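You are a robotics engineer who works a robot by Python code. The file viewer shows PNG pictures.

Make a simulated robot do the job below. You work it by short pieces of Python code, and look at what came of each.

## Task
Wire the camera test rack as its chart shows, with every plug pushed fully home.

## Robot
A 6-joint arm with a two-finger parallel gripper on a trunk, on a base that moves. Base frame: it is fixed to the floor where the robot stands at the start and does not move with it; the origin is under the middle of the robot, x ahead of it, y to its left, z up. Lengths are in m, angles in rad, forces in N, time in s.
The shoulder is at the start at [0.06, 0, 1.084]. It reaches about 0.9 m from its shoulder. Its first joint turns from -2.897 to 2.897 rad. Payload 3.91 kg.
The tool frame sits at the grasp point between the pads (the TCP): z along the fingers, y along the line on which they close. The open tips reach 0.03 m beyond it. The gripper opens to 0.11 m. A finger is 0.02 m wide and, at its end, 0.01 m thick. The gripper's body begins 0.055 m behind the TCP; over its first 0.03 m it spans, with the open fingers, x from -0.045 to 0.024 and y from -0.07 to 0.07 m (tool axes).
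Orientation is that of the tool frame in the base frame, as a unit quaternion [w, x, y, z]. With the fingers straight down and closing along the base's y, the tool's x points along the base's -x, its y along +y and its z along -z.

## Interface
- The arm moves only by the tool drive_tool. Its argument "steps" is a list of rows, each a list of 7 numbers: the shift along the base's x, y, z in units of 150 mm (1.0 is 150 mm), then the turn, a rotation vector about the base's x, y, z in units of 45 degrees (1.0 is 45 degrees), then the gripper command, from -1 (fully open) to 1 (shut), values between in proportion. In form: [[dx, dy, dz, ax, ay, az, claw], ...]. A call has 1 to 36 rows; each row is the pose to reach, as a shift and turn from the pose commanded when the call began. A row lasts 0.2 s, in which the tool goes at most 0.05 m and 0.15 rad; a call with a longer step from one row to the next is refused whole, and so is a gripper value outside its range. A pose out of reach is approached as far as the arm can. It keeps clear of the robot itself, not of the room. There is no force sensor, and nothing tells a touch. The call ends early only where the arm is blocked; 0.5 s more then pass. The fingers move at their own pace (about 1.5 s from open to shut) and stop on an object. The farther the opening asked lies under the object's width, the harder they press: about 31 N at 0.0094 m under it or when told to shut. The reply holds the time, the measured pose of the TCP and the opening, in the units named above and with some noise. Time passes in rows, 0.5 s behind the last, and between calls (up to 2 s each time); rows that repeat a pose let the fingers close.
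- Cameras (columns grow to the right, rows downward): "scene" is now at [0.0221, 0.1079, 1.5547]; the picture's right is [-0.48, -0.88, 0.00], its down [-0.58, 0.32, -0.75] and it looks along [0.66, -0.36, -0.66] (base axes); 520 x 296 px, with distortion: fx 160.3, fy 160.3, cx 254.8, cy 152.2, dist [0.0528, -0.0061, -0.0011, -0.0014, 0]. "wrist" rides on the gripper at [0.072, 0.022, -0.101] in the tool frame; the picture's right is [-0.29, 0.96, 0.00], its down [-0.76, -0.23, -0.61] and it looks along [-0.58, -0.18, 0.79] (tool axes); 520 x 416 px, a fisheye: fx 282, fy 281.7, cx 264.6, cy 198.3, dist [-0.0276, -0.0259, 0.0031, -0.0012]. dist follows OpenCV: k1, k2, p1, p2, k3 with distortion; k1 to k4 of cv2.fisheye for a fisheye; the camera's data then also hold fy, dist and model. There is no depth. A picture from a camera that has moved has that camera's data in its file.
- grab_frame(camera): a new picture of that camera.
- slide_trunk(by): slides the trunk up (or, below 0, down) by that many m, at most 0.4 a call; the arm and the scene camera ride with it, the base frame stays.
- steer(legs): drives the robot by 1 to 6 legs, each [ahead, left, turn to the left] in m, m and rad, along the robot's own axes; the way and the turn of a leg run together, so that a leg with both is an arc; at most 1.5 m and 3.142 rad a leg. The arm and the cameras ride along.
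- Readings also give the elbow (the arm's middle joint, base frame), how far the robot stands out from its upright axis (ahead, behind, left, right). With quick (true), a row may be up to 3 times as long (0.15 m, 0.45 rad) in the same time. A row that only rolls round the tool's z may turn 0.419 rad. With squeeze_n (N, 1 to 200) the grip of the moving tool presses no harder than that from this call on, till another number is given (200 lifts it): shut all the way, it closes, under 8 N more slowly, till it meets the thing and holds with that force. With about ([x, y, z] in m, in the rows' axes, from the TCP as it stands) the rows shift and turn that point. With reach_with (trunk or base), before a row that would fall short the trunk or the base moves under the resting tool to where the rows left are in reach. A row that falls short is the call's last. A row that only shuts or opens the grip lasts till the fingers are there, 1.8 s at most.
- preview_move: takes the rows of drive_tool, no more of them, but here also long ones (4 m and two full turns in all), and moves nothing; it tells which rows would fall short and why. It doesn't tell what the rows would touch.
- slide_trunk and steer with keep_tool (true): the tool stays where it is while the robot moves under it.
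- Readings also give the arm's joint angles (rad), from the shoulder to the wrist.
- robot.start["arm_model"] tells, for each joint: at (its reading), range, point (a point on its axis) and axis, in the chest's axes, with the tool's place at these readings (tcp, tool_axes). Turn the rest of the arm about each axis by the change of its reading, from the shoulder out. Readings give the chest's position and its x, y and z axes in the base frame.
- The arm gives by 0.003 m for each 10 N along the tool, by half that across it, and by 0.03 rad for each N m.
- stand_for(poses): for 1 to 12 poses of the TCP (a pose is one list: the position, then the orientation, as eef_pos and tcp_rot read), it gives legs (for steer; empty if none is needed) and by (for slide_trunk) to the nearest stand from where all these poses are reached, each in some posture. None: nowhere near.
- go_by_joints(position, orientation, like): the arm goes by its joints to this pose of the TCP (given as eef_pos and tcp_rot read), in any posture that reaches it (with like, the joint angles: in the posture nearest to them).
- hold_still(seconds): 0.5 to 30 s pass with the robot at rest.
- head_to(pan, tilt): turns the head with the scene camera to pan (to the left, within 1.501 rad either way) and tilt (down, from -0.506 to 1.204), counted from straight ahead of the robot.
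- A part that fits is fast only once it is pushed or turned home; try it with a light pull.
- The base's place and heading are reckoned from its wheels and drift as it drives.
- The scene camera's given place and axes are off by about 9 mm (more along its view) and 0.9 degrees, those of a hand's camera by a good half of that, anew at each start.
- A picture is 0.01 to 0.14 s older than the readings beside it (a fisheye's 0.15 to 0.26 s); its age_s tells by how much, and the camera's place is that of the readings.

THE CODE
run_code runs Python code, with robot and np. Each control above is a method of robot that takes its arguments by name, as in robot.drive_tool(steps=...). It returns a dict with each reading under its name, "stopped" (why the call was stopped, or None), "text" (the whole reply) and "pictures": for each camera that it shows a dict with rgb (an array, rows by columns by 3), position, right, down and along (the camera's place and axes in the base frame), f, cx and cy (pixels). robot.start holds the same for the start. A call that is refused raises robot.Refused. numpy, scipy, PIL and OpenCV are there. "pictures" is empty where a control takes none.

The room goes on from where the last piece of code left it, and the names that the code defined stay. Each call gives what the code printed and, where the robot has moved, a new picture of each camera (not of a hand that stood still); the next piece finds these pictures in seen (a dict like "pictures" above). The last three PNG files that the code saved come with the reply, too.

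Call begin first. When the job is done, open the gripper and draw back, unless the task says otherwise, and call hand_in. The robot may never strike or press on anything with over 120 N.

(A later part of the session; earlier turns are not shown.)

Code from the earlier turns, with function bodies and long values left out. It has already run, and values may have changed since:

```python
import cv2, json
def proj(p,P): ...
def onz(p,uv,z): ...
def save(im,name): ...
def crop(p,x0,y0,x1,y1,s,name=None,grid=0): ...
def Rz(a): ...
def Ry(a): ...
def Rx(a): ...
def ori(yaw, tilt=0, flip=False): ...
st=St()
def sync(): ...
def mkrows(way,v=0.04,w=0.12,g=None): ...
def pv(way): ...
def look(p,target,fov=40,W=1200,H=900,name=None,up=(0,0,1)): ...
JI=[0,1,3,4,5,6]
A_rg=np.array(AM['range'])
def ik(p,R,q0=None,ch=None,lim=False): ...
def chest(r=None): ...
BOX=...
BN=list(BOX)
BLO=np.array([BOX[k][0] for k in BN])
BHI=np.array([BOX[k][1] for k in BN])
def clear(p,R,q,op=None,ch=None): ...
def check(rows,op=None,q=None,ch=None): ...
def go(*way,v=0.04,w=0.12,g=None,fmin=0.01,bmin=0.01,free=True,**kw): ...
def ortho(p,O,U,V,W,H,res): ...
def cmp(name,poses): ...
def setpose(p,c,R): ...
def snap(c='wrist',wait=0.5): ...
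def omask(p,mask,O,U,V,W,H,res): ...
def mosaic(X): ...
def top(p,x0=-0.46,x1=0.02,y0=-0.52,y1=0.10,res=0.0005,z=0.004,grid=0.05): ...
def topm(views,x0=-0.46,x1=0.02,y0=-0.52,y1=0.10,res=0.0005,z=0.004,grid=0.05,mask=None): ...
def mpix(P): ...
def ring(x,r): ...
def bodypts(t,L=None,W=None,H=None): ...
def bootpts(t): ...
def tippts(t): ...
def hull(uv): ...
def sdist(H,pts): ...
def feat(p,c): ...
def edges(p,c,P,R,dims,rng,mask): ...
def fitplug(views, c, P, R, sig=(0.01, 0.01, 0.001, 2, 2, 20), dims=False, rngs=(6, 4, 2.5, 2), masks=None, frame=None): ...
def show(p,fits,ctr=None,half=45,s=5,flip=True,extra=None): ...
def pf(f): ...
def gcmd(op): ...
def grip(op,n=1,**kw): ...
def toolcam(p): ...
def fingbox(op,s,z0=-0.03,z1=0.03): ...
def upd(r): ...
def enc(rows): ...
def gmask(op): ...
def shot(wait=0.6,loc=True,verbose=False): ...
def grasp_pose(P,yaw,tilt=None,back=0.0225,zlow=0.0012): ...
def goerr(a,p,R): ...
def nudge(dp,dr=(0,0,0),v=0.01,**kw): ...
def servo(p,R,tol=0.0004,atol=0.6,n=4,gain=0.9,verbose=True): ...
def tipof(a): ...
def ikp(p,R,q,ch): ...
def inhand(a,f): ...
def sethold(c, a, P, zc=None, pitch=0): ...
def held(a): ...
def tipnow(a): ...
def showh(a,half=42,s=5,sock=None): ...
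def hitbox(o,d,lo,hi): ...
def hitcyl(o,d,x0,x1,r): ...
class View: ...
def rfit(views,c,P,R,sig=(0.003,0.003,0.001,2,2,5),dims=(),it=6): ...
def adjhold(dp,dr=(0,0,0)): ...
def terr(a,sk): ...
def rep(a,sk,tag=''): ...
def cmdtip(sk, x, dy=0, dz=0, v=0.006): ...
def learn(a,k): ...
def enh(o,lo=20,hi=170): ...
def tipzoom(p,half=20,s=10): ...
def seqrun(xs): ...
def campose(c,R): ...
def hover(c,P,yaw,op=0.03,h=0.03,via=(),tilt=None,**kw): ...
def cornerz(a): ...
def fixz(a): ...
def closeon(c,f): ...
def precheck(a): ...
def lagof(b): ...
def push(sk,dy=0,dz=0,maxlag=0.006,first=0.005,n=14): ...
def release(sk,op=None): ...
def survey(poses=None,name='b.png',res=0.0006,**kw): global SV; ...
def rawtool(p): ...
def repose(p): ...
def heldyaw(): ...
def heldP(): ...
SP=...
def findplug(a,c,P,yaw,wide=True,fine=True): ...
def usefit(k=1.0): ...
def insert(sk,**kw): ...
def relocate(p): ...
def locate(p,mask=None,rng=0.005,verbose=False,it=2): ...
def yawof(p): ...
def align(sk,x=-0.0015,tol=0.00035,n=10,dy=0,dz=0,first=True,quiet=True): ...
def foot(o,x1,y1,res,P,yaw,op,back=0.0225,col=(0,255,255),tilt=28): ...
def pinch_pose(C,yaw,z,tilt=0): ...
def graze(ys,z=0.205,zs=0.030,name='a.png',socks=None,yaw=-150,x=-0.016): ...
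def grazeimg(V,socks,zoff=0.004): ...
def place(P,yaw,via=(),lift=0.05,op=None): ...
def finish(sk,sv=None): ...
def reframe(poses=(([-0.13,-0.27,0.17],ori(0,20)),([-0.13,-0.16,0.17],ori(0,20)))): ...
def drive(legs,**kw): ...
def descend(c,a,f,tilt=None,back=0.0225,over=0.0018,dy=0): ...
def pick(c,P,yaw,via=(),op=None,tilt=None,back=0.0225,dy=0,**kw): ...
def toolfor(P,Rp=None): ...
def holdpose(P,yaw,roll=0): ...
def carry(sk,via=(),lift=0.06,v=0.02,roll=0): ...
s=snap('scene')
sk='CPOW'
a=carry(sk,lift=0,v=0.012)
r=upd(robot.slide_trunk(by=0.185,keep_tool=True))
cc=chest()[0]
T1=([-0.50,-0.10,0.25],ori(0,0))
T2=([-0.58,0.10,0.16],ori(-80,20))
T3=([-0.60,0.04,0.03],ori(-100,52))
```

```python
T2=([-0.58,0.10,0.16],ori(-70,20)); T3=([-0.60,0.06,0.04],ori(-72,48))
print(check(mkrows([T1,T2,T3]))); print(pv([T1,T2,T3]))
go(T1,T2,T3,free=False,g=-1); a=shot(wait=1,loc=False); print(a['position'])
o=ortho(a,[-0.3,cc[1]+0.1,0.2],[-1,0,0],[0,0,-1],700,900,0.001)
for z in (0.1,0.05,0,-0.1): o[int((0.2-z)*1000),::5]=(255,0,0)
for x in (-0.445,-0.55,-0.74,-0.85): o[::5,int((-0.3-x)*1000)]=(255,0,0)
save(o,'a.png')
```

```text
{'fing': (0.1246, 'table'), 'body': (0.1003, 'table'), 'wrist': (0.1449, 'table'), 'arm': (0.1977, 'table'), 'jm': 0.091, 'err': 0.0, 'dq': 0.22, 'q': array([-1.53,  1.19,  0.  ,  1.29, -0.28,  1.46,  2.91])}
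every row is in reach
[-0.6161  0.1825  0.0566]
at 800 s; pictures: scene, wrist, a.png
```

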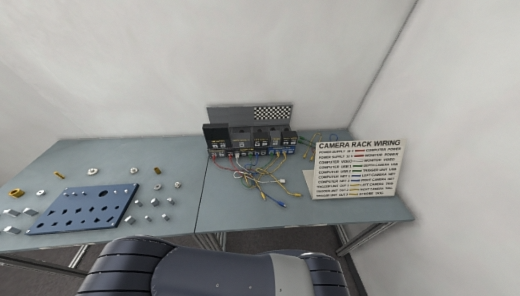

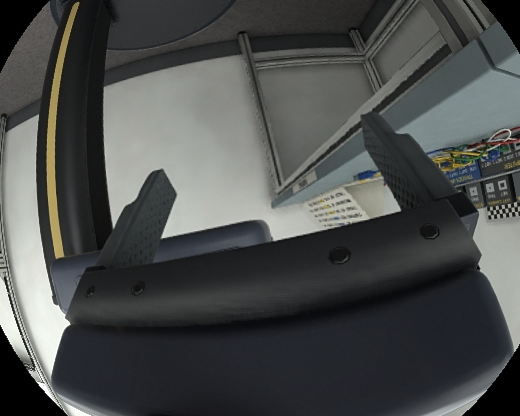

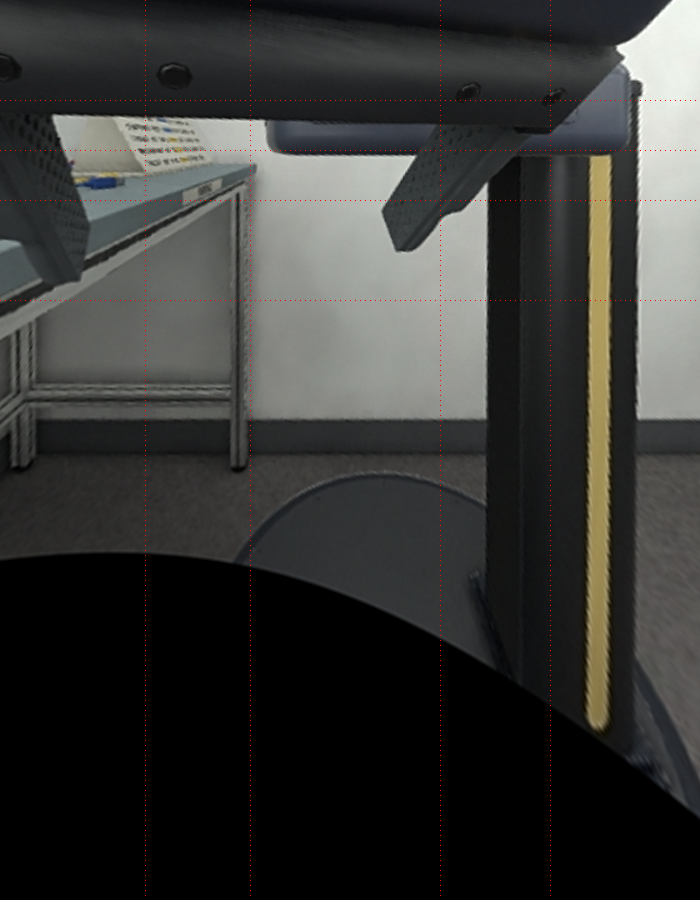

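```python
print('right front leg',onz(a,[(243,34)],-0.85),'rear',onz(a,[(353,31)],-0.85))
go(T2,T1,([-0.33,-0.25,0.32],ori(0,10)),free=False)
F2P={}
for nm,c,P,yw in [('YC1','y',[-0.037,-0.516],148),('YC2','y',[-0.06,-0.556],148),('B1','b',[-0.072,-0.672],155),('B2','b',[-0.09,-0.708],160),('G1','g',[0.125,-0.52],53),('G2','g',[0.165,-0.548],53),('R1','r',[0,-0.893],-90),('R2','r',[0.045,-0.893],-90)]:
    F2P[nm]=(c,np.r_[P,0.005],yw)
def standcheck(bx,by,nm,heading=-1.4,tilt=None):
    c,P,yw=F2P[nm]; ch=(np.array([bx,by,0.2996]),Rz(heading)); gp,gR=grasp_pose(P,yw,tilt); best=None
    for sgn in ((yw,) if abs(yw)<100 else (yw,yw-360*np.sign(yw))):
        q=np.array([0.4,0.8,0,1.0,0,1.2,0.]); 
        for k in np.linspace(0,1,12): q,e=ik(gp+[0,0,0.1*(1-k)],ori(-30+(sgn+30)*k,(tilt or 28)*k),q,ch)
        jm=np.minimum(q-A_rg[:,0],A_rg[:,1]-q)[JI].min()
        if best is None or jm>best[0]: best=(jm,e,q,sgn)
    cl=clear(gp,gR,best[2],0.03,ch)
    return '%s yaw%d jm %.2f e %.3f'%(nm,best[3],best[0],best[1]),{k:v for k,v in cl.items() if k!='fing'},best[2][JI].round(2)
for bx,by in ((-0.46,-0.30),(-0.42,-0.33)):
    print(bx,by)
    for nm in F2P: print('  ',*standcheck(bx,by,nm))
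```

```text
right front leg [[-0.3902 -0.9041 -0.85  ]] rear [[ 0.2214 -0.9128 -0.85  ]]
-0.46 -0.3
   YC1 yaw148 jm -0.13 e 0.000 {'body': (0.0038, 'rack'), 'wrist': (0.0455, 'rack'), 'arm': (0.0677, 'rack')} [ 0.51  1.17  1.16  0.01  1.29 -3.13]
   YC2 yaw-212 jm -0.09 e 0.000 {'body': (0.0453, 'rack'), 'wrist': (0.0702, 'table'), 'arm': (0.0692, 'chart12')} [ 0.6   1.18  1.15 -0.03  1.3   3.09]
   B1 yaw-205 jm 0.14 e 0.000 {'body': (0.056, 'table'), 'wrist': (0.0702, 'table'), 'arm': (0.0421, 'chart12')} [ 0.74  1.32  0.83 -0.15  1.46  2.87]
   B2 yaw-200 jm 0.25 e 0.000 {'body': (0.056, 'table'), 'wrist': (0.0702, 'table'), 'arm': (0.0313, 'chart12')} [ 0.79  1.34  0.78 -0.21  1.47  2.75]
   G1 yaw53 jm 0.87 e 0.000 {'body': (0.0287, 'rack'), 'wrist': (0.0695, 'rack'), 'arm': (0.0713, 'chart12')} [ 0.59  1.19  1.14  0.64  0.91 -1.96]
   G2 yaw53 jm 0.77 e 0.000 {'body': (-0.0027, 'wall'), 'wrist': (0.0398, 'wall'), 'arm': (0.0595, 'wall')} [ 0.59  1.29  0.89  0.58  1.03 -1.86]
   R1 yaw-90 jm 0.73 e 0.000 {'body': (0.0306, 'wall2'), 'wrist': (0.0415, 'wall2'), 'arm': (0.0203, 'chart12')} [ 0.84  1.33  0.8  -0.5   0.69  1.04]
   R2 yaw-90 jm -0.98 e 0.000 {'body': (0.0306, 'wall2'), 'wrist': (0.0415, 'wall2'), 'arm': (-0.069, 'chart7')} [ 0.79  2.16 -0.94 -0.33  1.56  0.7 ]
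-0.42 -0.33
   YC1 yaw148 jm -0.12 e 0.000 {'body': (0.0038, 'rack'), 'wrist': (0.0455, 'rack'), 'arm': (0.069, 'rack')} [ 0.5   1.09  1.38  0.02  1.16 -3.12]
   YC2 yaw-212 jm -0.10 e 0.000 {'body': (0.0453, 'rack'), 'wrist': (0.0702, 'table'), 'arm': (0.0889, 'chart12')} [ 0.6   1.1   1.37 -0.03  1.17  3.1 ]
   B1 yaw-205 jm 0.12 e 0.000 {'body': (0.056, 'table'), 'wrist': (0.0702, 'table'), 'arm': (0.0703, 'chart12')} [ 0.75  1.2   1.09 -0.16  1.31  2.88]
   B2 yaw-200 jm 0.23 e 0.000 {'body': (0.056, 'table'), 'wrist': (0.0702, 'table'), 'arm': (0.0596, 'chart12')} [ 0.8   1.22  1.05 -0.22  1.32  2.77]
   G1 yaw53 jm 0.94 e 0.000 {'body': (0.0287, 'rack'), 'wrist': (0.0695, 'rack'), 'arm': (0.0884, 'chart12')} [ 0.59  1.1   1.35  0.71  0.81 -2.07]
   G2 yaw53 jm 0.88 e 0.000 {'body': (-0.0027, 'wall'), 'wrist': (0.0398, 'wall'), 'arm': (0.0595, 'wall')} [ 0.59  1.18  1.14  0.64  0.91 -1.96]
   R1 yaw-90 jm 0.84 e 0.000 {'body': (0.0306, 'wall2'), 'wrist': (0.0415, 'wall2'), 'arm': (0.0446, 'chart12')} [ 0.86  1.22  1.06 -0.6   0.56  1.16]
   R2 yaw-90 jm 0.78 e 0.000 {'body': (0.0306, 'wall2'), 'wrist': (0.0415, 'wall2'), 'arm': (0.0598, 'chart12')} [ 0.8   1.28  0.91 -0.55  0.65  1.14]
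at 805 s; pictures: scene, wrist
```

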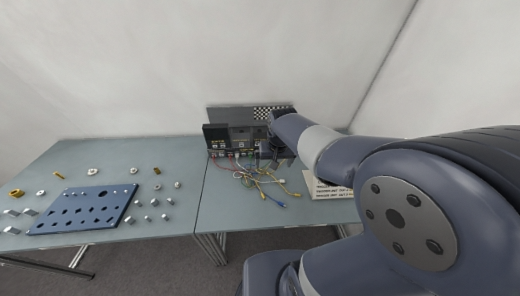

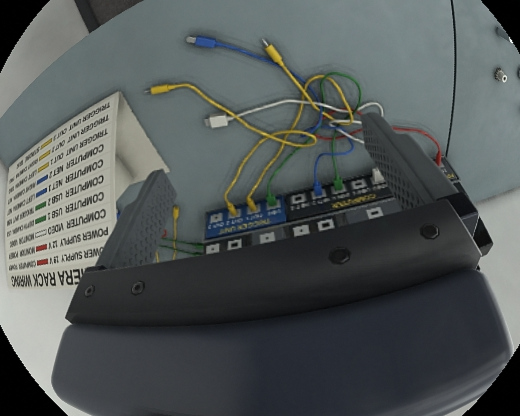

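```python
def drive_to(bx,by,**kw):
    c,C=chest(); d=C.T@np.array([bx-c[0],by-c[1],0]); return drive([[float(d[0]),float(d[1]),0]],**kw)
go(([-0.37,-0.30,0.40],ori(0,-15)),free=False,g=-1)
drive_to(-0.58,-0.312)
a=shot(); s=snap('scene')
```

```text
drive None [-0.5792 -0.3107  0.2986] -1.2 []
at 809 s; pictures: scene, wrist
```

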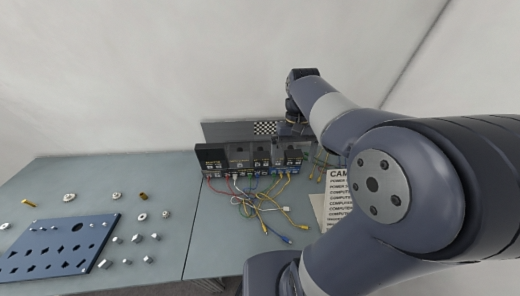

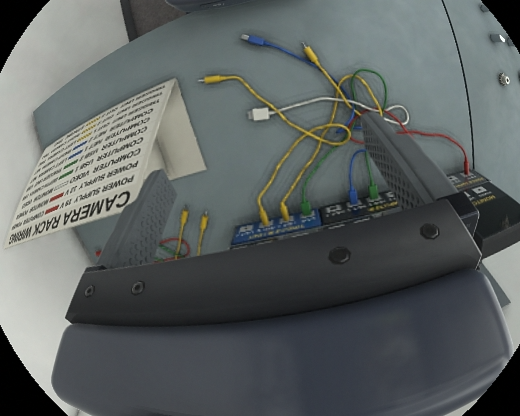

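```python
drive_to(-0.44,-0.312)
BOX['shelf']=([-0.64,-0.44,0.04],[-0.255,-0.14,0.14])
def setboxes():
    global BN,BLO,BHI
    BN=list(BOX);BLO=np.array([BOX[k][0] for k in BN]);BHI=np.array([BOX[k][1] for k in BN])
del BOX['shelf']; BOX['wall']=([0.225,-2,-1],[1,2,3]); setboxes()
print(check(mkrows([([-0.04,-0.36,0.3],ori(0,10))])))
reframe(poses=(([-0.05,-0.34,0.26],ori(0,-3)),([-0.05,-0.30,0.27],ori(0,-3))))
```

```text
drive None [-0.4367 -0.312   0.3   ] -1.4 []
{'fing': (0.1052, 'rack'), 'body': (0.1278, 'chart12'), 'wrist': (0.1581, 'chart12'), 'arm': (0.1785, 'chart10'), 'jm': 0.453, 'err': 0.0, 'dq': 0.2, 'q': array([ 0.13,  0.11,  0.  ,  1.88,  0.03,  0.98, -0.17])}
reframe (21, 0.033) [-4.4 -2.4 -0.1] [ 0.07 -0.11 -0.13]
reframe (19, 0.048) [ 0.8  0.5 -0.4] [-0.02 -0.03  0.08]
at 814 s; pictures: scene, wrist
```

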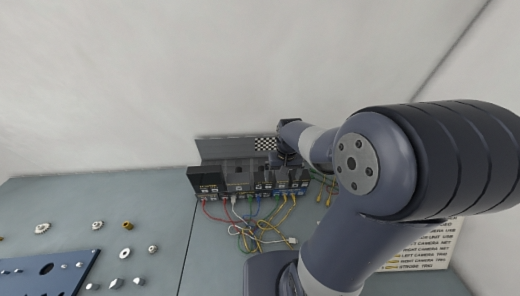

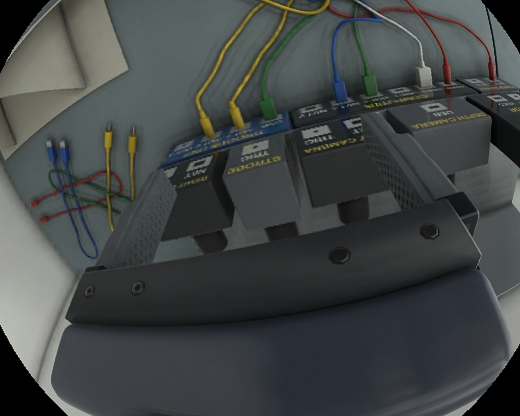

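```python
for i in range(1,13): BOX['chart%d'%i][1][0]=-0.14 if i<5 else -0.16
setboxes()
go(([0.0,-0.45,0.33],ori(-30,0)),([0.03,-0.63,0.28],ori(-80,0)),([0.04,-0.67,0.16],ori(-90,-8)),free=False); v1=shot(loc=False)
go(([0.0,-0.70,0.14],ori(-170,0)),free=False); v2=shot(loc=False)
save(enh(topm([v1,v2],x0=-0.15,x1=0.23,y0=-0.92,y1=-0.47,res=0.0005,mask=v1['mask']),10,200),'b.png')
```

```text
at 822 s; pictures: scene, wrist, b.png
```

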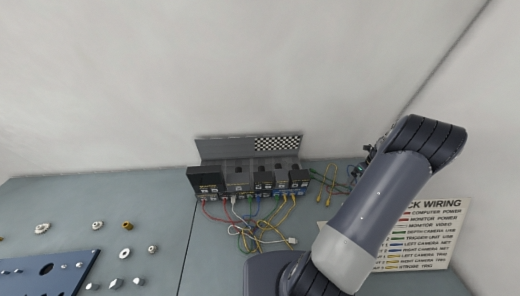

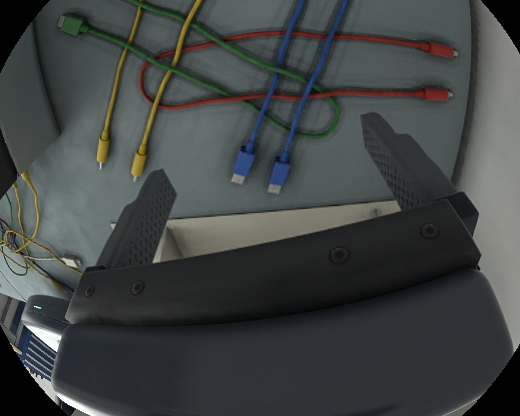

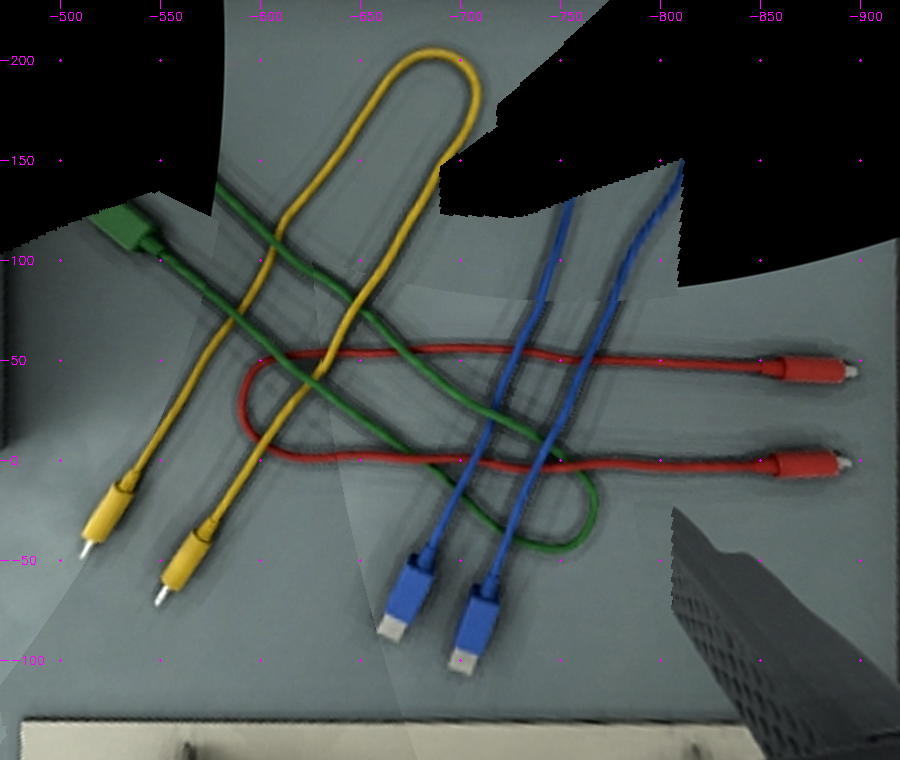

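```python
def holdpose(P,yaw,roll=0,pitch=0): return toolfor(np.array(P,float),Rz(yaw)@Ry(-pitch)@Rx(-roll))
pick('b',[-0.093,-0.703],-197,via=[([-0.03,-0.71,0.13],ori(-190,20))])
way=[(st.p+[0.005,0,0.06],st.R),holdpose([0.0,-0.71,0.2],-160),holdpose([0.04,-0.71,0.33],-90),holdpose([0.05,-0.71,0.45],-45,0,25)]
print(check(mkrows(way+[holdpose([0.03,-0.70,0.72],-45,0,60)])))
go(*way,free=False,v=0.02,w=0.1,fmin=-0.008)
upd(robot.head_to(pan=-0.5,tilt=0.7)); s=snap('scene')
```

```text
b P [ -88.81 -704.02    6.1 ] ypr [160.1   2.3   0. ] dims {} [(115, 133)] 2.44
touch dz 0.05 in hand [-10.1   0.1  34.1] dyaw -0.2 [(109, 144)] 2.72
open 0.014 in-hand fit [ 0.31  0.02 -0.  ] [ 0.  -0.8  0.5] 2.8
{'fing': (0.0281, 'table'), 'body': (0.0453, 'wall'), 'wrist': (0.061, 'wall'), 'arm': (0.051, 'wall'), 'jm': 0.245, 'err': 0.0001, 'dq': 0.22, 'q': array([ 0.7 ,  0.05,  0.  ,  1.27, -0.2 ,  0.29,  0.19])}
at 840 s; pictures: scene, wrist
```

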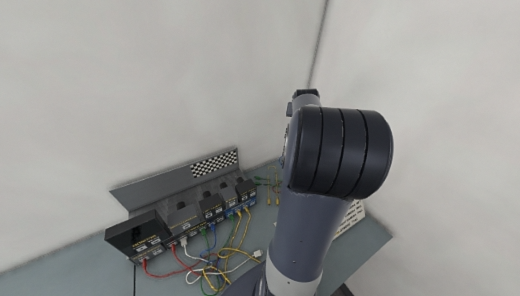

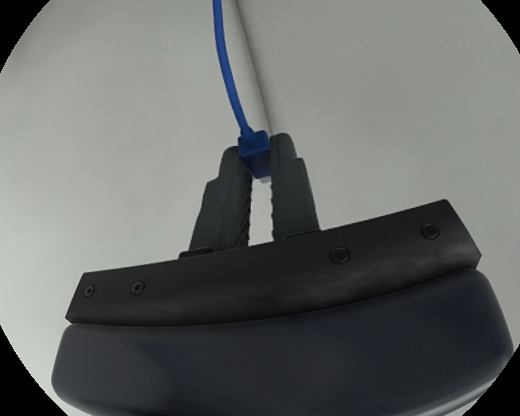

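```python
way=[holdpose([0.02,-0.66,0.50],-45,0,-10),holdpose([0.0,-0.63,0.57],-45,0,-22)]
print(check(mkrows(way)))
go(*way,free=False,v=0.015,w=0.1); a=shot(wait=1.5,loc=False)
save(enh(look(a,[0.03,-0.68,0.05],50,800,800,up=(1,0,0)),10,200),'a.png')
```

```text
{'fing': (0.1696, 'wall'), 'body': (0.1516, 'wall'), 'wrist': (0.1912, 'wall'), 'arm': (0.1699, 'chart12'), 'jm': -0.146, 'err': 0.0001, 'dq': 0.32, 'q': array([ 0.66,  0.59,  0.  ,  0.29, -0.01,  2.15,  0.09])}
Traceback (most recent call last):
  File "code96", line 4, in <module>
    go(*way,free=False,v=0.015,w=0.1); a=shot(wait=1.5,loc=False)
    ~~^^^^^^^^^^^^^^^^^^^^^^^^^^^^^^^
  File "code13", line 32, in go
    raise RuntimeError('unsafe '+str(c))
RuntimeError: unsafe {'fing': (0.169, 'wall'), 'body': (0.1516, 'wall'), 'wrist': (0.1912, 'wall'), 'arm': (0.1699, 'chart12'), 'jm': -0.146, 'err': 0.0, 'dq': 0.16, 'q': array([ 0.66,  0.59,  0.  ,  0.29, -0.01,  2.15,  0.09])}
at 840 s; pictures: none, as the robot has not moved
```

```python
way=[holdpose([-0.02,-0.62,0.50],-45,0,0),holdpose([-0.07,-0.56,0.54],-45,0,-8)]
print(check(mkrows(way)))
go(*way,free=False,v=0.015,w=0.1); a=shot(wait=1.5,loc=False)
save(enh(look(a,[0.03,-0.68,0.05],50,800,700),10,200),'a.png')
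```

```text
{'fing': (0.1823, 'wall'), 'body': (0.1717, 'wall'), 'wrist': (0.2161, 'wall'), 'arm': (0.1784, 'chart10'), 'jm': 0.398, 'err': 0.0, 'dq': 0.21, 'q': array([ 0.61,  0.03,  0.  ,  1.16, -0.05,  1.61,  0.14])}
at 846 s; pictures: scene, wrist, a.png
```

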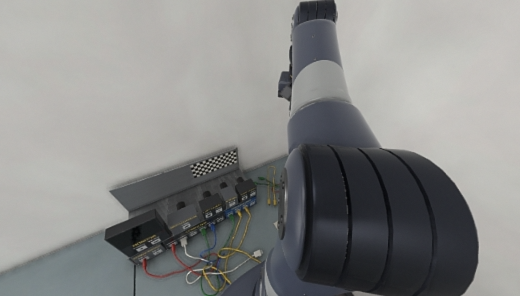

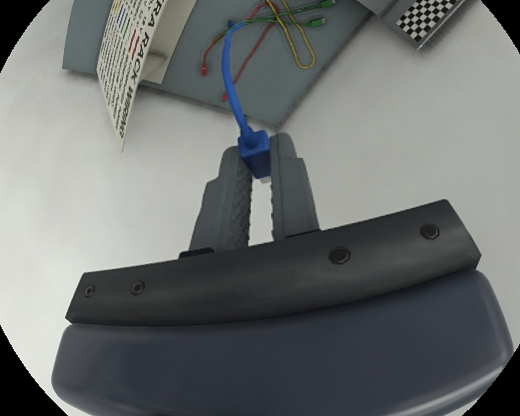

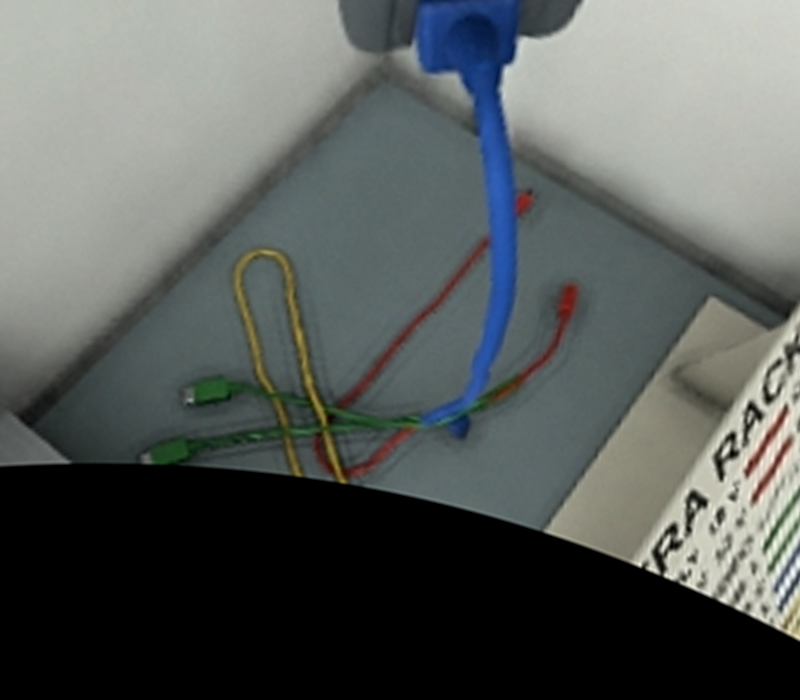

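```python
way=[holdpose([-0.05,-0.58,0.62],-45,0,5),holdpose([-0.07,-0.55,0.72],-45,0,5)]
print(check(mkrows(way)))
go(*way,free=False,v=0.01,w=0.1); a=shot(wait=1.5,loc=False); s=snap('scene')
```

```text
{'fing': (0.2646, 'wall'), 'body': (0.2392, 'wall'), 'wrist': (0.2827, 'wall'), 'arm': (0.1787, 'chart10'), 'jm': 0.07, 'err': 0.0, 'dq': 0.2, 'q': array([ 0.55,  0.16,  0.  ,  0.48, -0.12,  1.94,  0.13])}
at 858 s; pictures: scene, wrist
```

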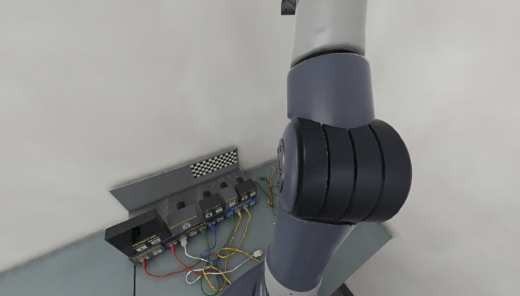

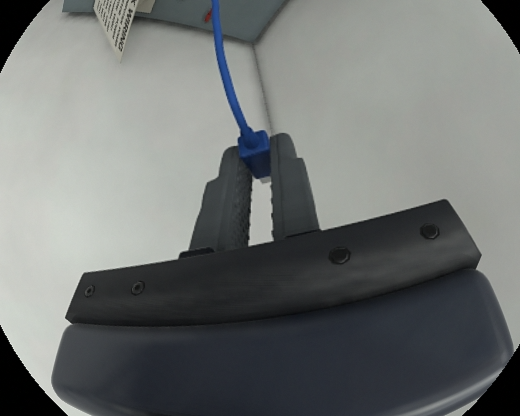

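```python
print(proj(s,[[-0.1,-0.52,0.1],[-0.1,-0.52,0.4],[-0.05,-0.45,0.12],[0.125,-0.52,0],[-0.03,-0.52,0]]))
save(enh(crop(s,235,130,315,240,8),10,200),'a.png')
```

```text
[[278.5733 202.8872]
 [286.7197 154.8275]
 [260.4799 198.8409]
 [254.6907 183.6272]
 [269.0225 203.3937]]
at 858 s; pictures: a.png
```

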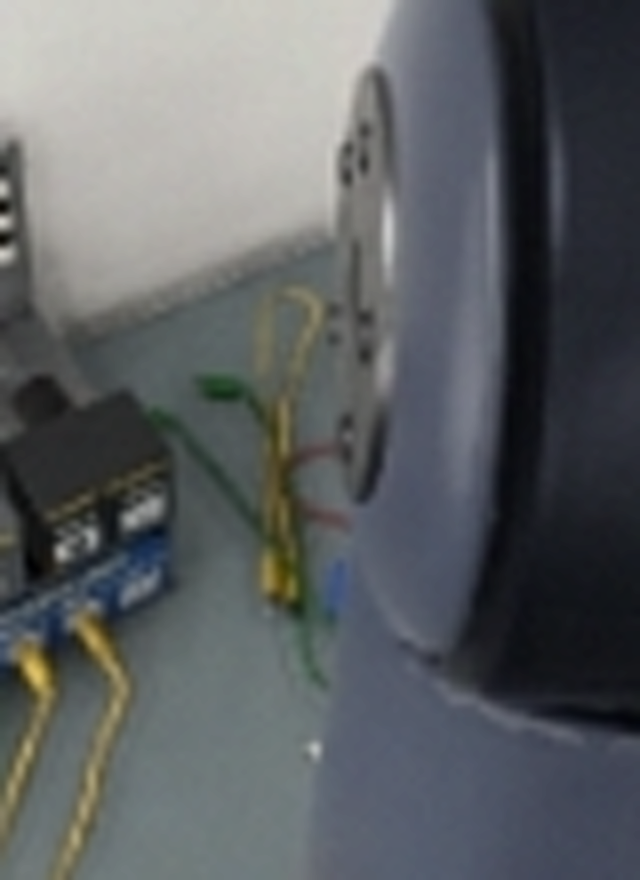

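```python
way=[holdpose([-0.04,-0.47,0.75],-25,0,10),holdpose([-0.06,-0.33,0.76],-5,0,10)]
print(check(mkrows(way)))
go(*way,free=False,v=0.01,w=0.1); upd(robot.head_to(pan=-0.2,tilt=0.6)); s=snap('scene',wait=1.0)
save(enh(crop(s,180,60,380,280,4),10,220),'a.png')
```

```text
{'fing': (0.2602, 'wall'), 'body': (0.2588, 'wall'), 'wrist': (0.2971, 'wall'), 'arm': (0.1787, 'chart10'), 'jm': 0.034, 'err': 0.0, 'dq': 0.12, 'q': array([-0.01,  0.02,  0.  ,  0.49, -0.05,  1.97,  0.04])}
at 869 s; pictures: scene, wrist, a.png
```

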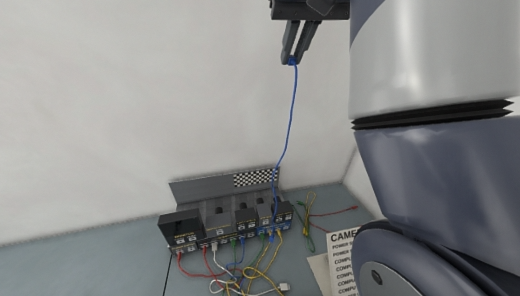

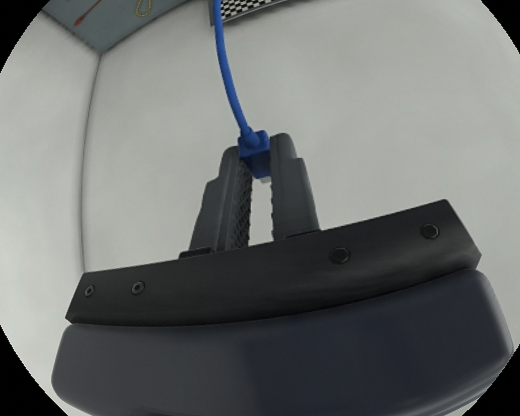

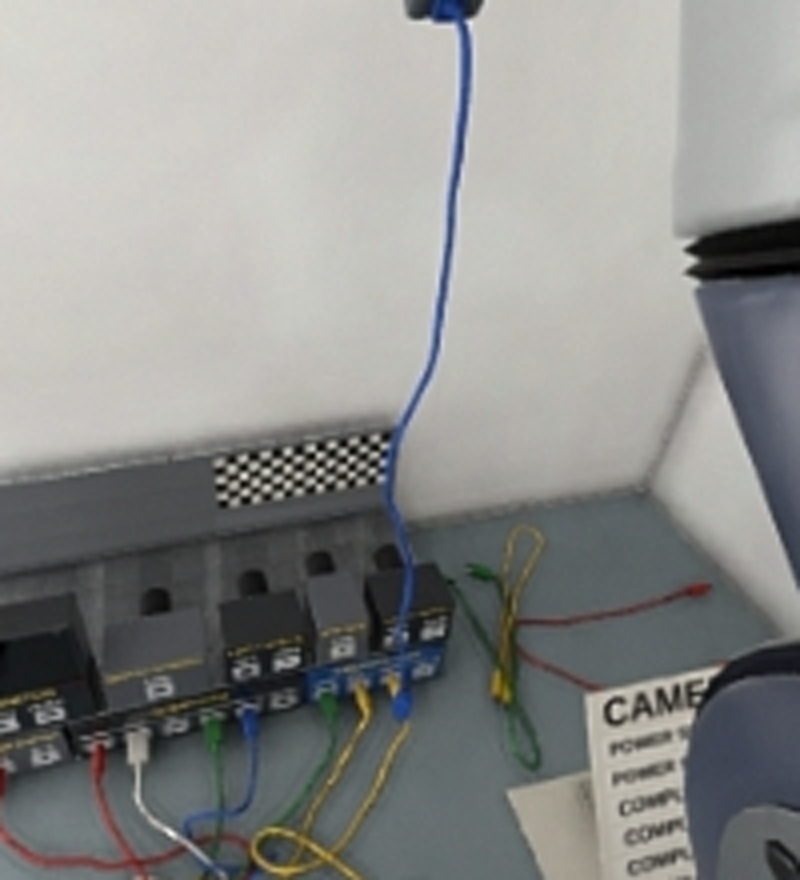

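```python
def drive_path(pts,**kw):
    c,C=chest(); legs=[]; p0=c[:2]
    for p in pts:
        d=C.T@np.r_[np.array(p)-p0,0]; legs.append([float(d[0]),float(d[1]),0]); p0=np.array(p)
    return drive(legs,**kw)
drive_path([(-0.74,-0.31),(-0.74,-0.20)])
print(heldP())
way=[holdpose([-0.33,-0.10,0.72],-20,0,15),holdpose([-0.35,-0.045,0.68],-50,0,15)]
print(check(mkrows(way)))
go(*way,free=False,v=0.012,w=0.08); upd(robot.head_to(pan=0.2,tilt=0.85)); s=snap('scene',wait=1.5)
save(enh(crop(s,150,60,370,290,4,grid=20),10,220),'a.png')
print(proj(s,[[-0.39,0,0.1],[-0.39,0,0]]))
```

```text
drive None [-0.7435 -0.1968  0.2996] -1.1 []
[-0.3621 -0.2095  0.7597]
{'fing': (0.5374, 'mon'), 'body': (0.5441, 'wall'), 'wrist': (0.5886, 'wall'), 'arm': (0.3139, 'table'), 'jm': -0.177, 'err': 0.0001, 'dq': 0.23, 'q': array([-0.92,  0.31,  0.  ,  0.56, -0.95,  2.18,  1.16])}
Traceback (most recent call last):
  File "code101", line 11, in <module>
    go(*way,free=False,v=0.012,w=0.08); upd(robot.head_to(pan=0.2,tilt=0.85)); s=snap('scene',wait=1.5)
    ~~^^^^^^^^^^^^^^^^^^^^^^^^^^^^^^^^
  File "code13", line 32, in go
    raise RuntimeError('unsafe '+str(c))
RuntimeError: unsafe {'fing': (0.5374, 'mon'), 'body': (0.5441, 'wall'), 'wrist': (0.5886, 'wall'), 'arm': (0.3139, 'table'), 'jm': -0.177, 'err': 0.0, 'dq': 0.09, 'q': array([-0.92,  0.31,  0.  ,  0.56, -0.95,  2.18,  1.16])}
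at 874 s; pictures: scene, wrist
```

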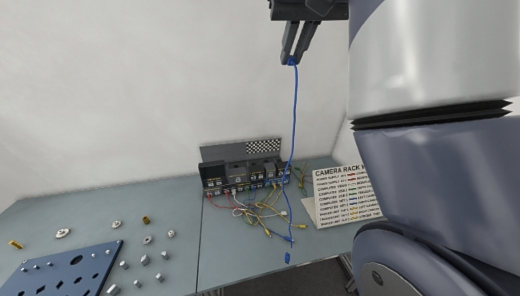

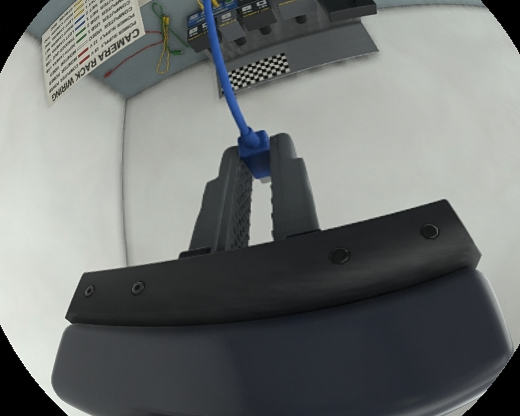

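```python
def laypath(pts,L0,yaws,pitch0,zend=0.10):
    # hand boot above the touch-down point, height = L0 - laid length
    pts=np.array(pts,float); seg=np.linalg.norm(np.diff(pts,axis=0),axis=1); cum=np.r_[0,np.cumsum(seg)]; way=[]
    for s_ in np.linspace(0,cum[-1],14):
        xy=np.array([np.interp(s_,cum,pts[:,k]) for k in (0,1)]); yw=np.interp(s_,cum,yaws); z=max(L0-s_,zend)
        way.append(holdpose(np.r_[xy+0.055*Rz(yw)[:2,0],z],yw,0,pitch0*np.clip((z-0.35)/0.3,0,1)))
    return way
for by in (-0.2,-0.12):
    for pt in (15,30,45):
        way=laypath([(-0.39,-0.0),(-0.24,-0.17),(-0.14,-0.22)],0.63,[-45,-35,-5],pt)
        ch=(np.array([-0.7435,by,0.2996]),chest()[1]); c=check(mkrows(way),ch=ch); print(by,pt,c['jm'],c['err'],c['dq'])
```

```text
-0.2 15 -0.022 0.0001 0.3
-0.2 30 0.047 0.0001 0.29
-0.2 45 0.089 0.0001 0.28
-0.12 15 0.09 0.0001 0.27
-0.12 30 0.164 0.0001 0.26
-0.12 45 0.207 0.0001 0.27
at 874 s; pictures: none, as the robot has not moved
```

```python
LW=laypath([(-0.39,-0.0),(-0.24,-0.17),(-0.14,-0.22)],0.63,[-45,-35,-5],45)
go(holdpose([-0.33,-0.13,0.73],-20,0,40),(LW[0][0]+[0,0,0.05],LW[0][1]),free=False,v=0.012,w=0.08)
upd(robot.head_to(pan=0.3,tilt=0.85)); s=snap('scene',wait=1.5)
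o=crop(s,160,40,360,290,4,grid=20)
for z in np.arange(0,0.2,0.05):
    q=proj(s,[-0.39,0,z])[0]; cv2.circle(o,tuple(((q-[160,40]+.5)*4).astype(int).tolist()),3,(255,0,0),-1)
save(enh(o,10,220),'a.png'); print(heldP())
```

```text
[-0.3511 -0.0389  0.68  ]
at 885 s; pictures: scene, wrist, a.png
```

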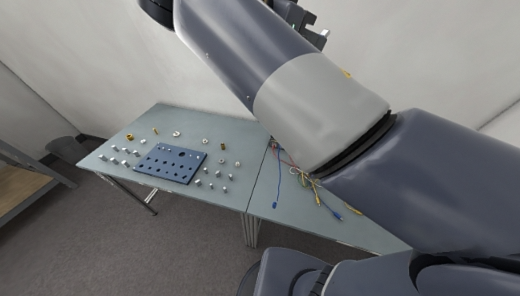

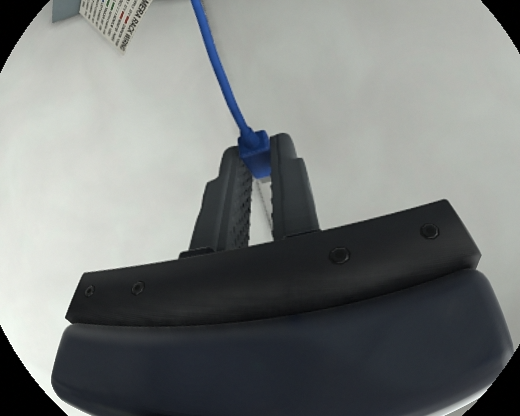

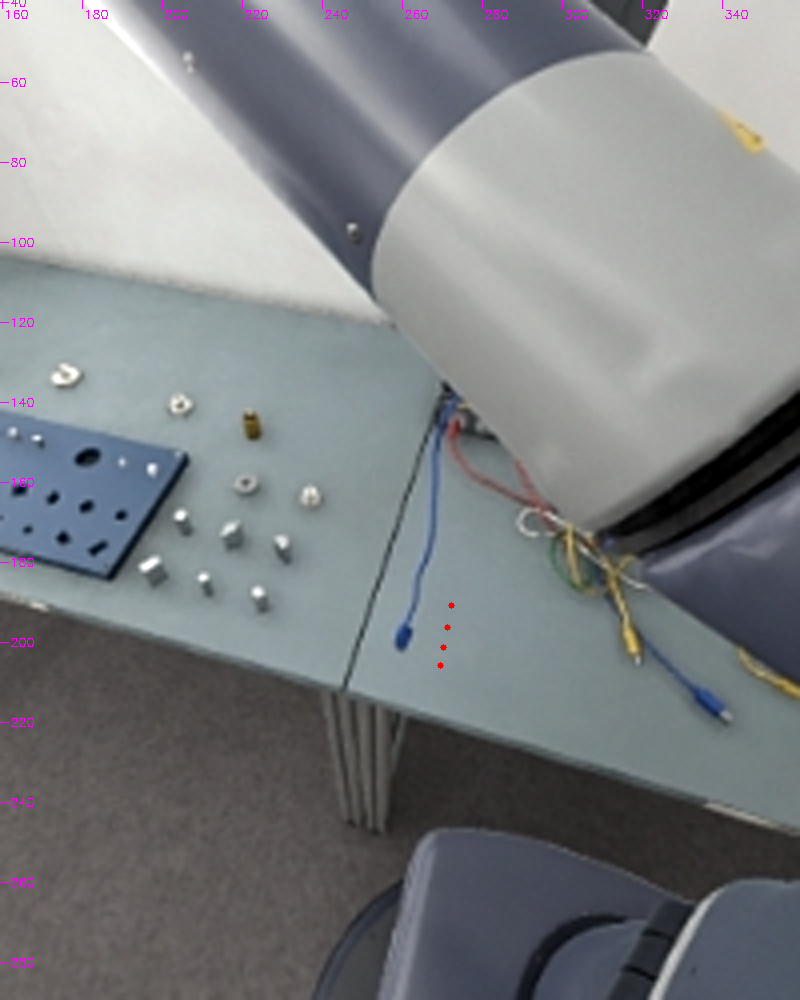

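```python
LW=laypath([(-0.375,-0.035),(-0.25,-0.17),(-0.14,-0.22)],0.605,[-45,-35,-5],45)
go((LW[0][0]+[0,0,0.04],LW[0][1]),free=False,v=0.008); upd(robot.hold_still(seconds=2))
go(*LW,free=False,v=0.012,w=0.08)
print(heldP()); upd(robot.head_to(pan=0.1,tilt=0.85)); s=snap('scene'); save(enh(crop(s,180,110,360,240,5),10,220),'a.png')
```

```text
[-0.0852 -0.2248  0.3002]
at 905 s; pictures: scene, wrist, a.png
```

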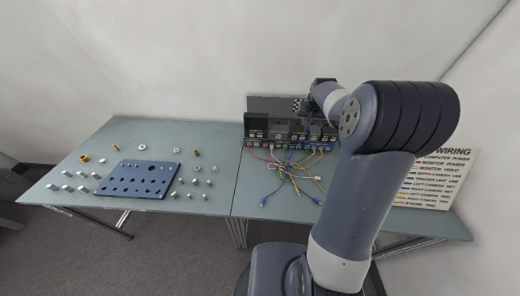

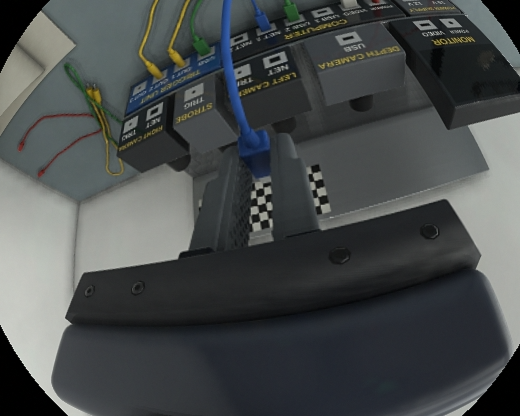

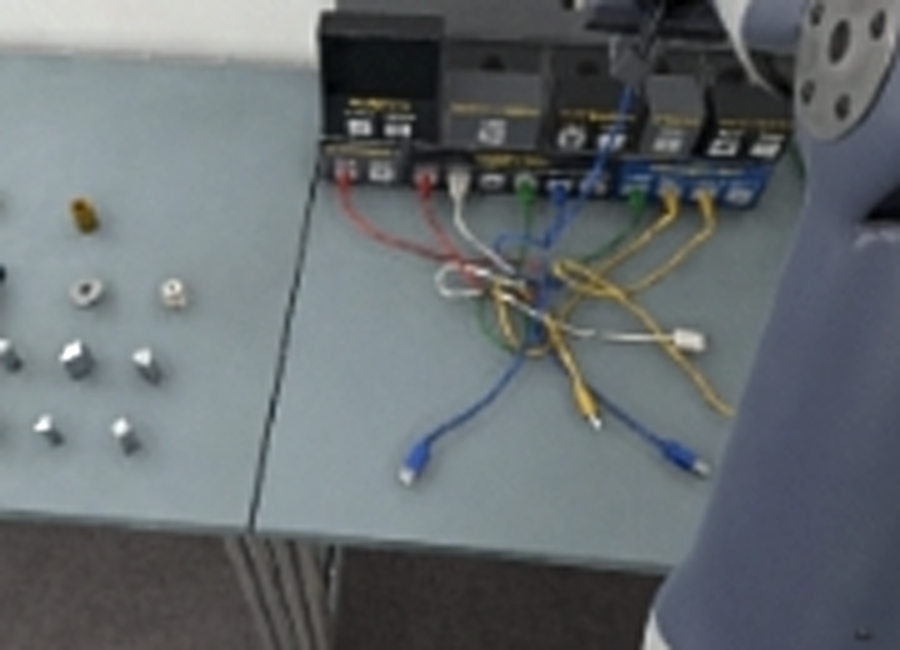

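```python
r=upd(robot.slide_trunk(by=-0.185,keep_tool=True)); sync(); print(chest()[0],r['stopped'])
reframe(poses=(holdpose([-0.13,-0.28,0.21],0,0,-8),holdpose([-0.14,-0.30,0.16],0,0,-8)))
sk='NET2'; a=carry(sk,via=[([-0.11,-0.285,0.10],0)],lift=0,v=0.015)
```

```text
[-0.7429 -0.1964  0.1147] None
reframe (21, 0.024) [ 2.8 -2.  -0. ] [-0.06 -0.05 -0.21]
reframe (31, 0.027) [ 1.5 -0.5 -0.1] [ 0.01 -0.06  0.1 ]
{'fing': (0.0021, 'rack'), 'body': (0.0111, 'rack'), 'wrist': (0.022, 'rack'), 'arm': (0.0765, 'rack'), 'jm': 0.997, 'err': 0.0, 'dq': 0.1, 'q': array([ 0.08,  0.86,  0.  ,  1.06,  0.08,  0.74, -0.15])}
   tip [-12.27  -0.21  -0.47] ypr [ 0.   0.2 -0.1] lag [-1.8 -0.5  1.3] (27, 0.032) 0.014
in-hand fit now [-0.15  0.21 -0.01] [0.  1.9 1.5] 2.9 open 0.014
at 915 s; pictures: scene, wrist, a.png
```

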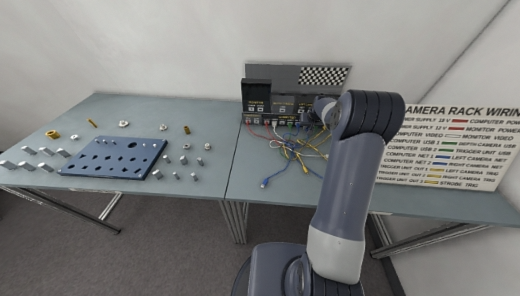

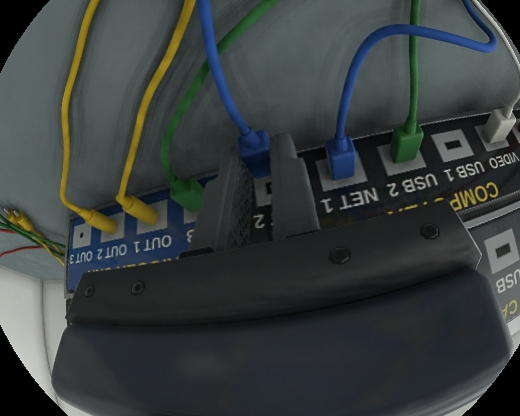

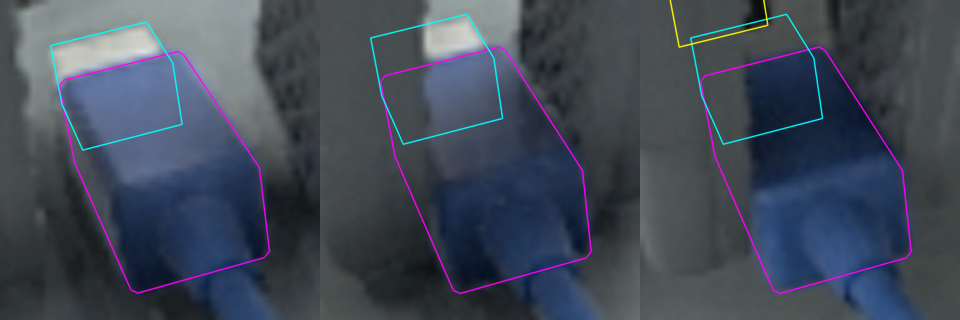

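```python
adjhold([0,0,-0.00025],[0,1.2,0]); ok=insert(sk)
```

```text
align2 tip [-1.22  0.1  -0.25] ypr [ 0.1  0.3 -0. ] lag [-0.4 -0.1  0.1] (27, 0.024) 0.014
  push tip [1.84 0.08 0.52] ypr [0.  0.3 0. ] lag [ 1.5 -0.1 -0.7] (27, 0.032) 0.014
  push tip [5.13 0.4  0.52] ypr [-0.   0.4  0. ] lag [ 1.2 -0.5 -1.1] (27, 0.035) 0.014
  push tip [6.51 0.36 0.48] ypr [-0.1  0.5  0. ] lag [ 2.8 -0.7 -1.4] (26, 0.024) 0.014
  push tip [10.2   0.29  0.38] ypr [0.  0.5 0.1] lag [ 2.1 -0.8 -1.6] (28, 0.025) 0.014
  push tip [11.02  0.25  0.34] ypr [0.1 0.7 0.1] lag [ 4.2 -0.9 -1.9] (29, 0.02) 0.014
  push tip [11.04  0.24  0.31] ypr [0.1 0.9 0.1] lag [ 5.9 -1.  -2.2] (29, 0.025) 0.014
  push tip [11.05  0.24  0.31] ypr [0.1 0.9 0.1] lag [ 6.  -1.1 -2.4] (29, 0.022) 0.014
home? True
at 927 s; pictures: scene, wrist, a.png
```

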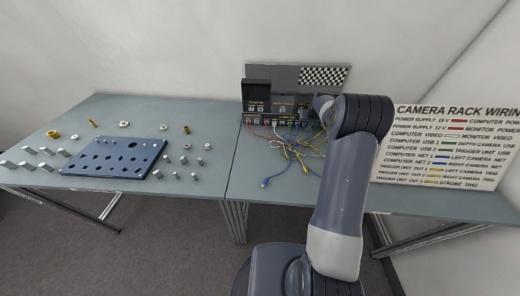

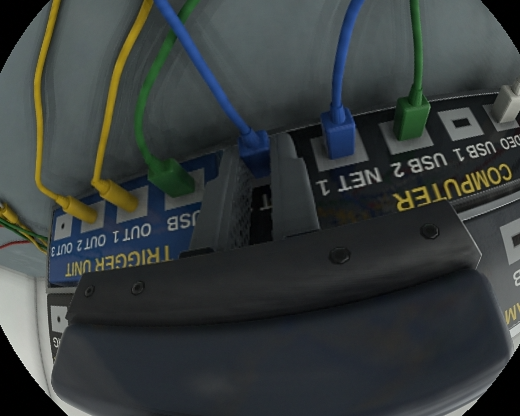

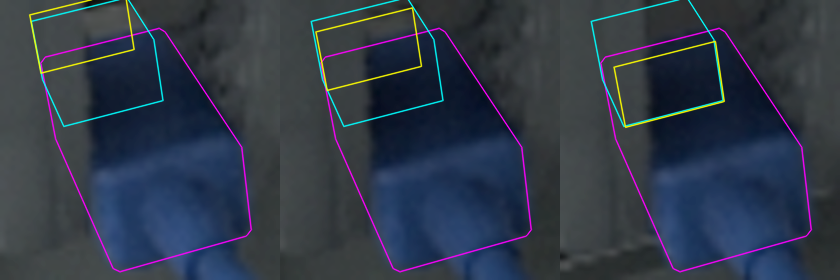

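```python
finish(sk,SP[::-1])
def go_in():
    go(([-0.33,-0.22,0.33],ori(0,0)),free=False,g=-1)
    r=upd(robot.slide_trunk(by=0.2996-chest()[0][2],keep_tool=True)); sync()
    go(([-0.37,chest()[0][1],0.40],ori(0,-15)),free=False)
    if chest()[0][2]<0.295: raise RuntimeError('trunk low')
    drive_path([(-0.74,-0.312),(-0.44,-0.312)])
    reframe(poses=(([-0.05,-0.34,0.26],ori(0,-3)),([-0.05,-0.30,0.27],ori(0,-3))))
def survey2():
    global V2
    go(([0.0,-0.45,0.33],ori(-30,0)),([0.03,-0.58,0.28],ori(-40,-5)),([0.04,-0.60,0.19],ori(-45,-8)),free=False); v1=shot(loc=False)
    go(([0.04,-0.68,0.17],ori(-90,-8)),free=False); v2=shot(loc=False)
    go(([0.0,-0.64,0.17],ori(-190,0)),free=False); v3=shot(loc=False); V2=[v1,v2,v3]
    save(enh(topm(V2,x0=-0.17,x1=0.23,y0=-0.92,y1=-0.45,res=0.0006,mask=v1['mask']),10,200),'a.png')
go_in(); survey2()
```

```text
relax tip [11.03  0.24  0.36] ypr [0.1 0.3 0.1] lag [ 1.1 -1.1 -1.6] (29, 0.026) 0.014
drive None [-0.4397 -0.3125  0.2988] -1.1 []
reframe (21, 0.031) [-4.   0.4 -0.3] [-0.11  0.03 -0.06]
reframe (18, 0.04) [0.  0.3 0.7] [ 0.05  0.   -0.09]
at 965 s; pictures: scene, wrist, b.png, a.png
```

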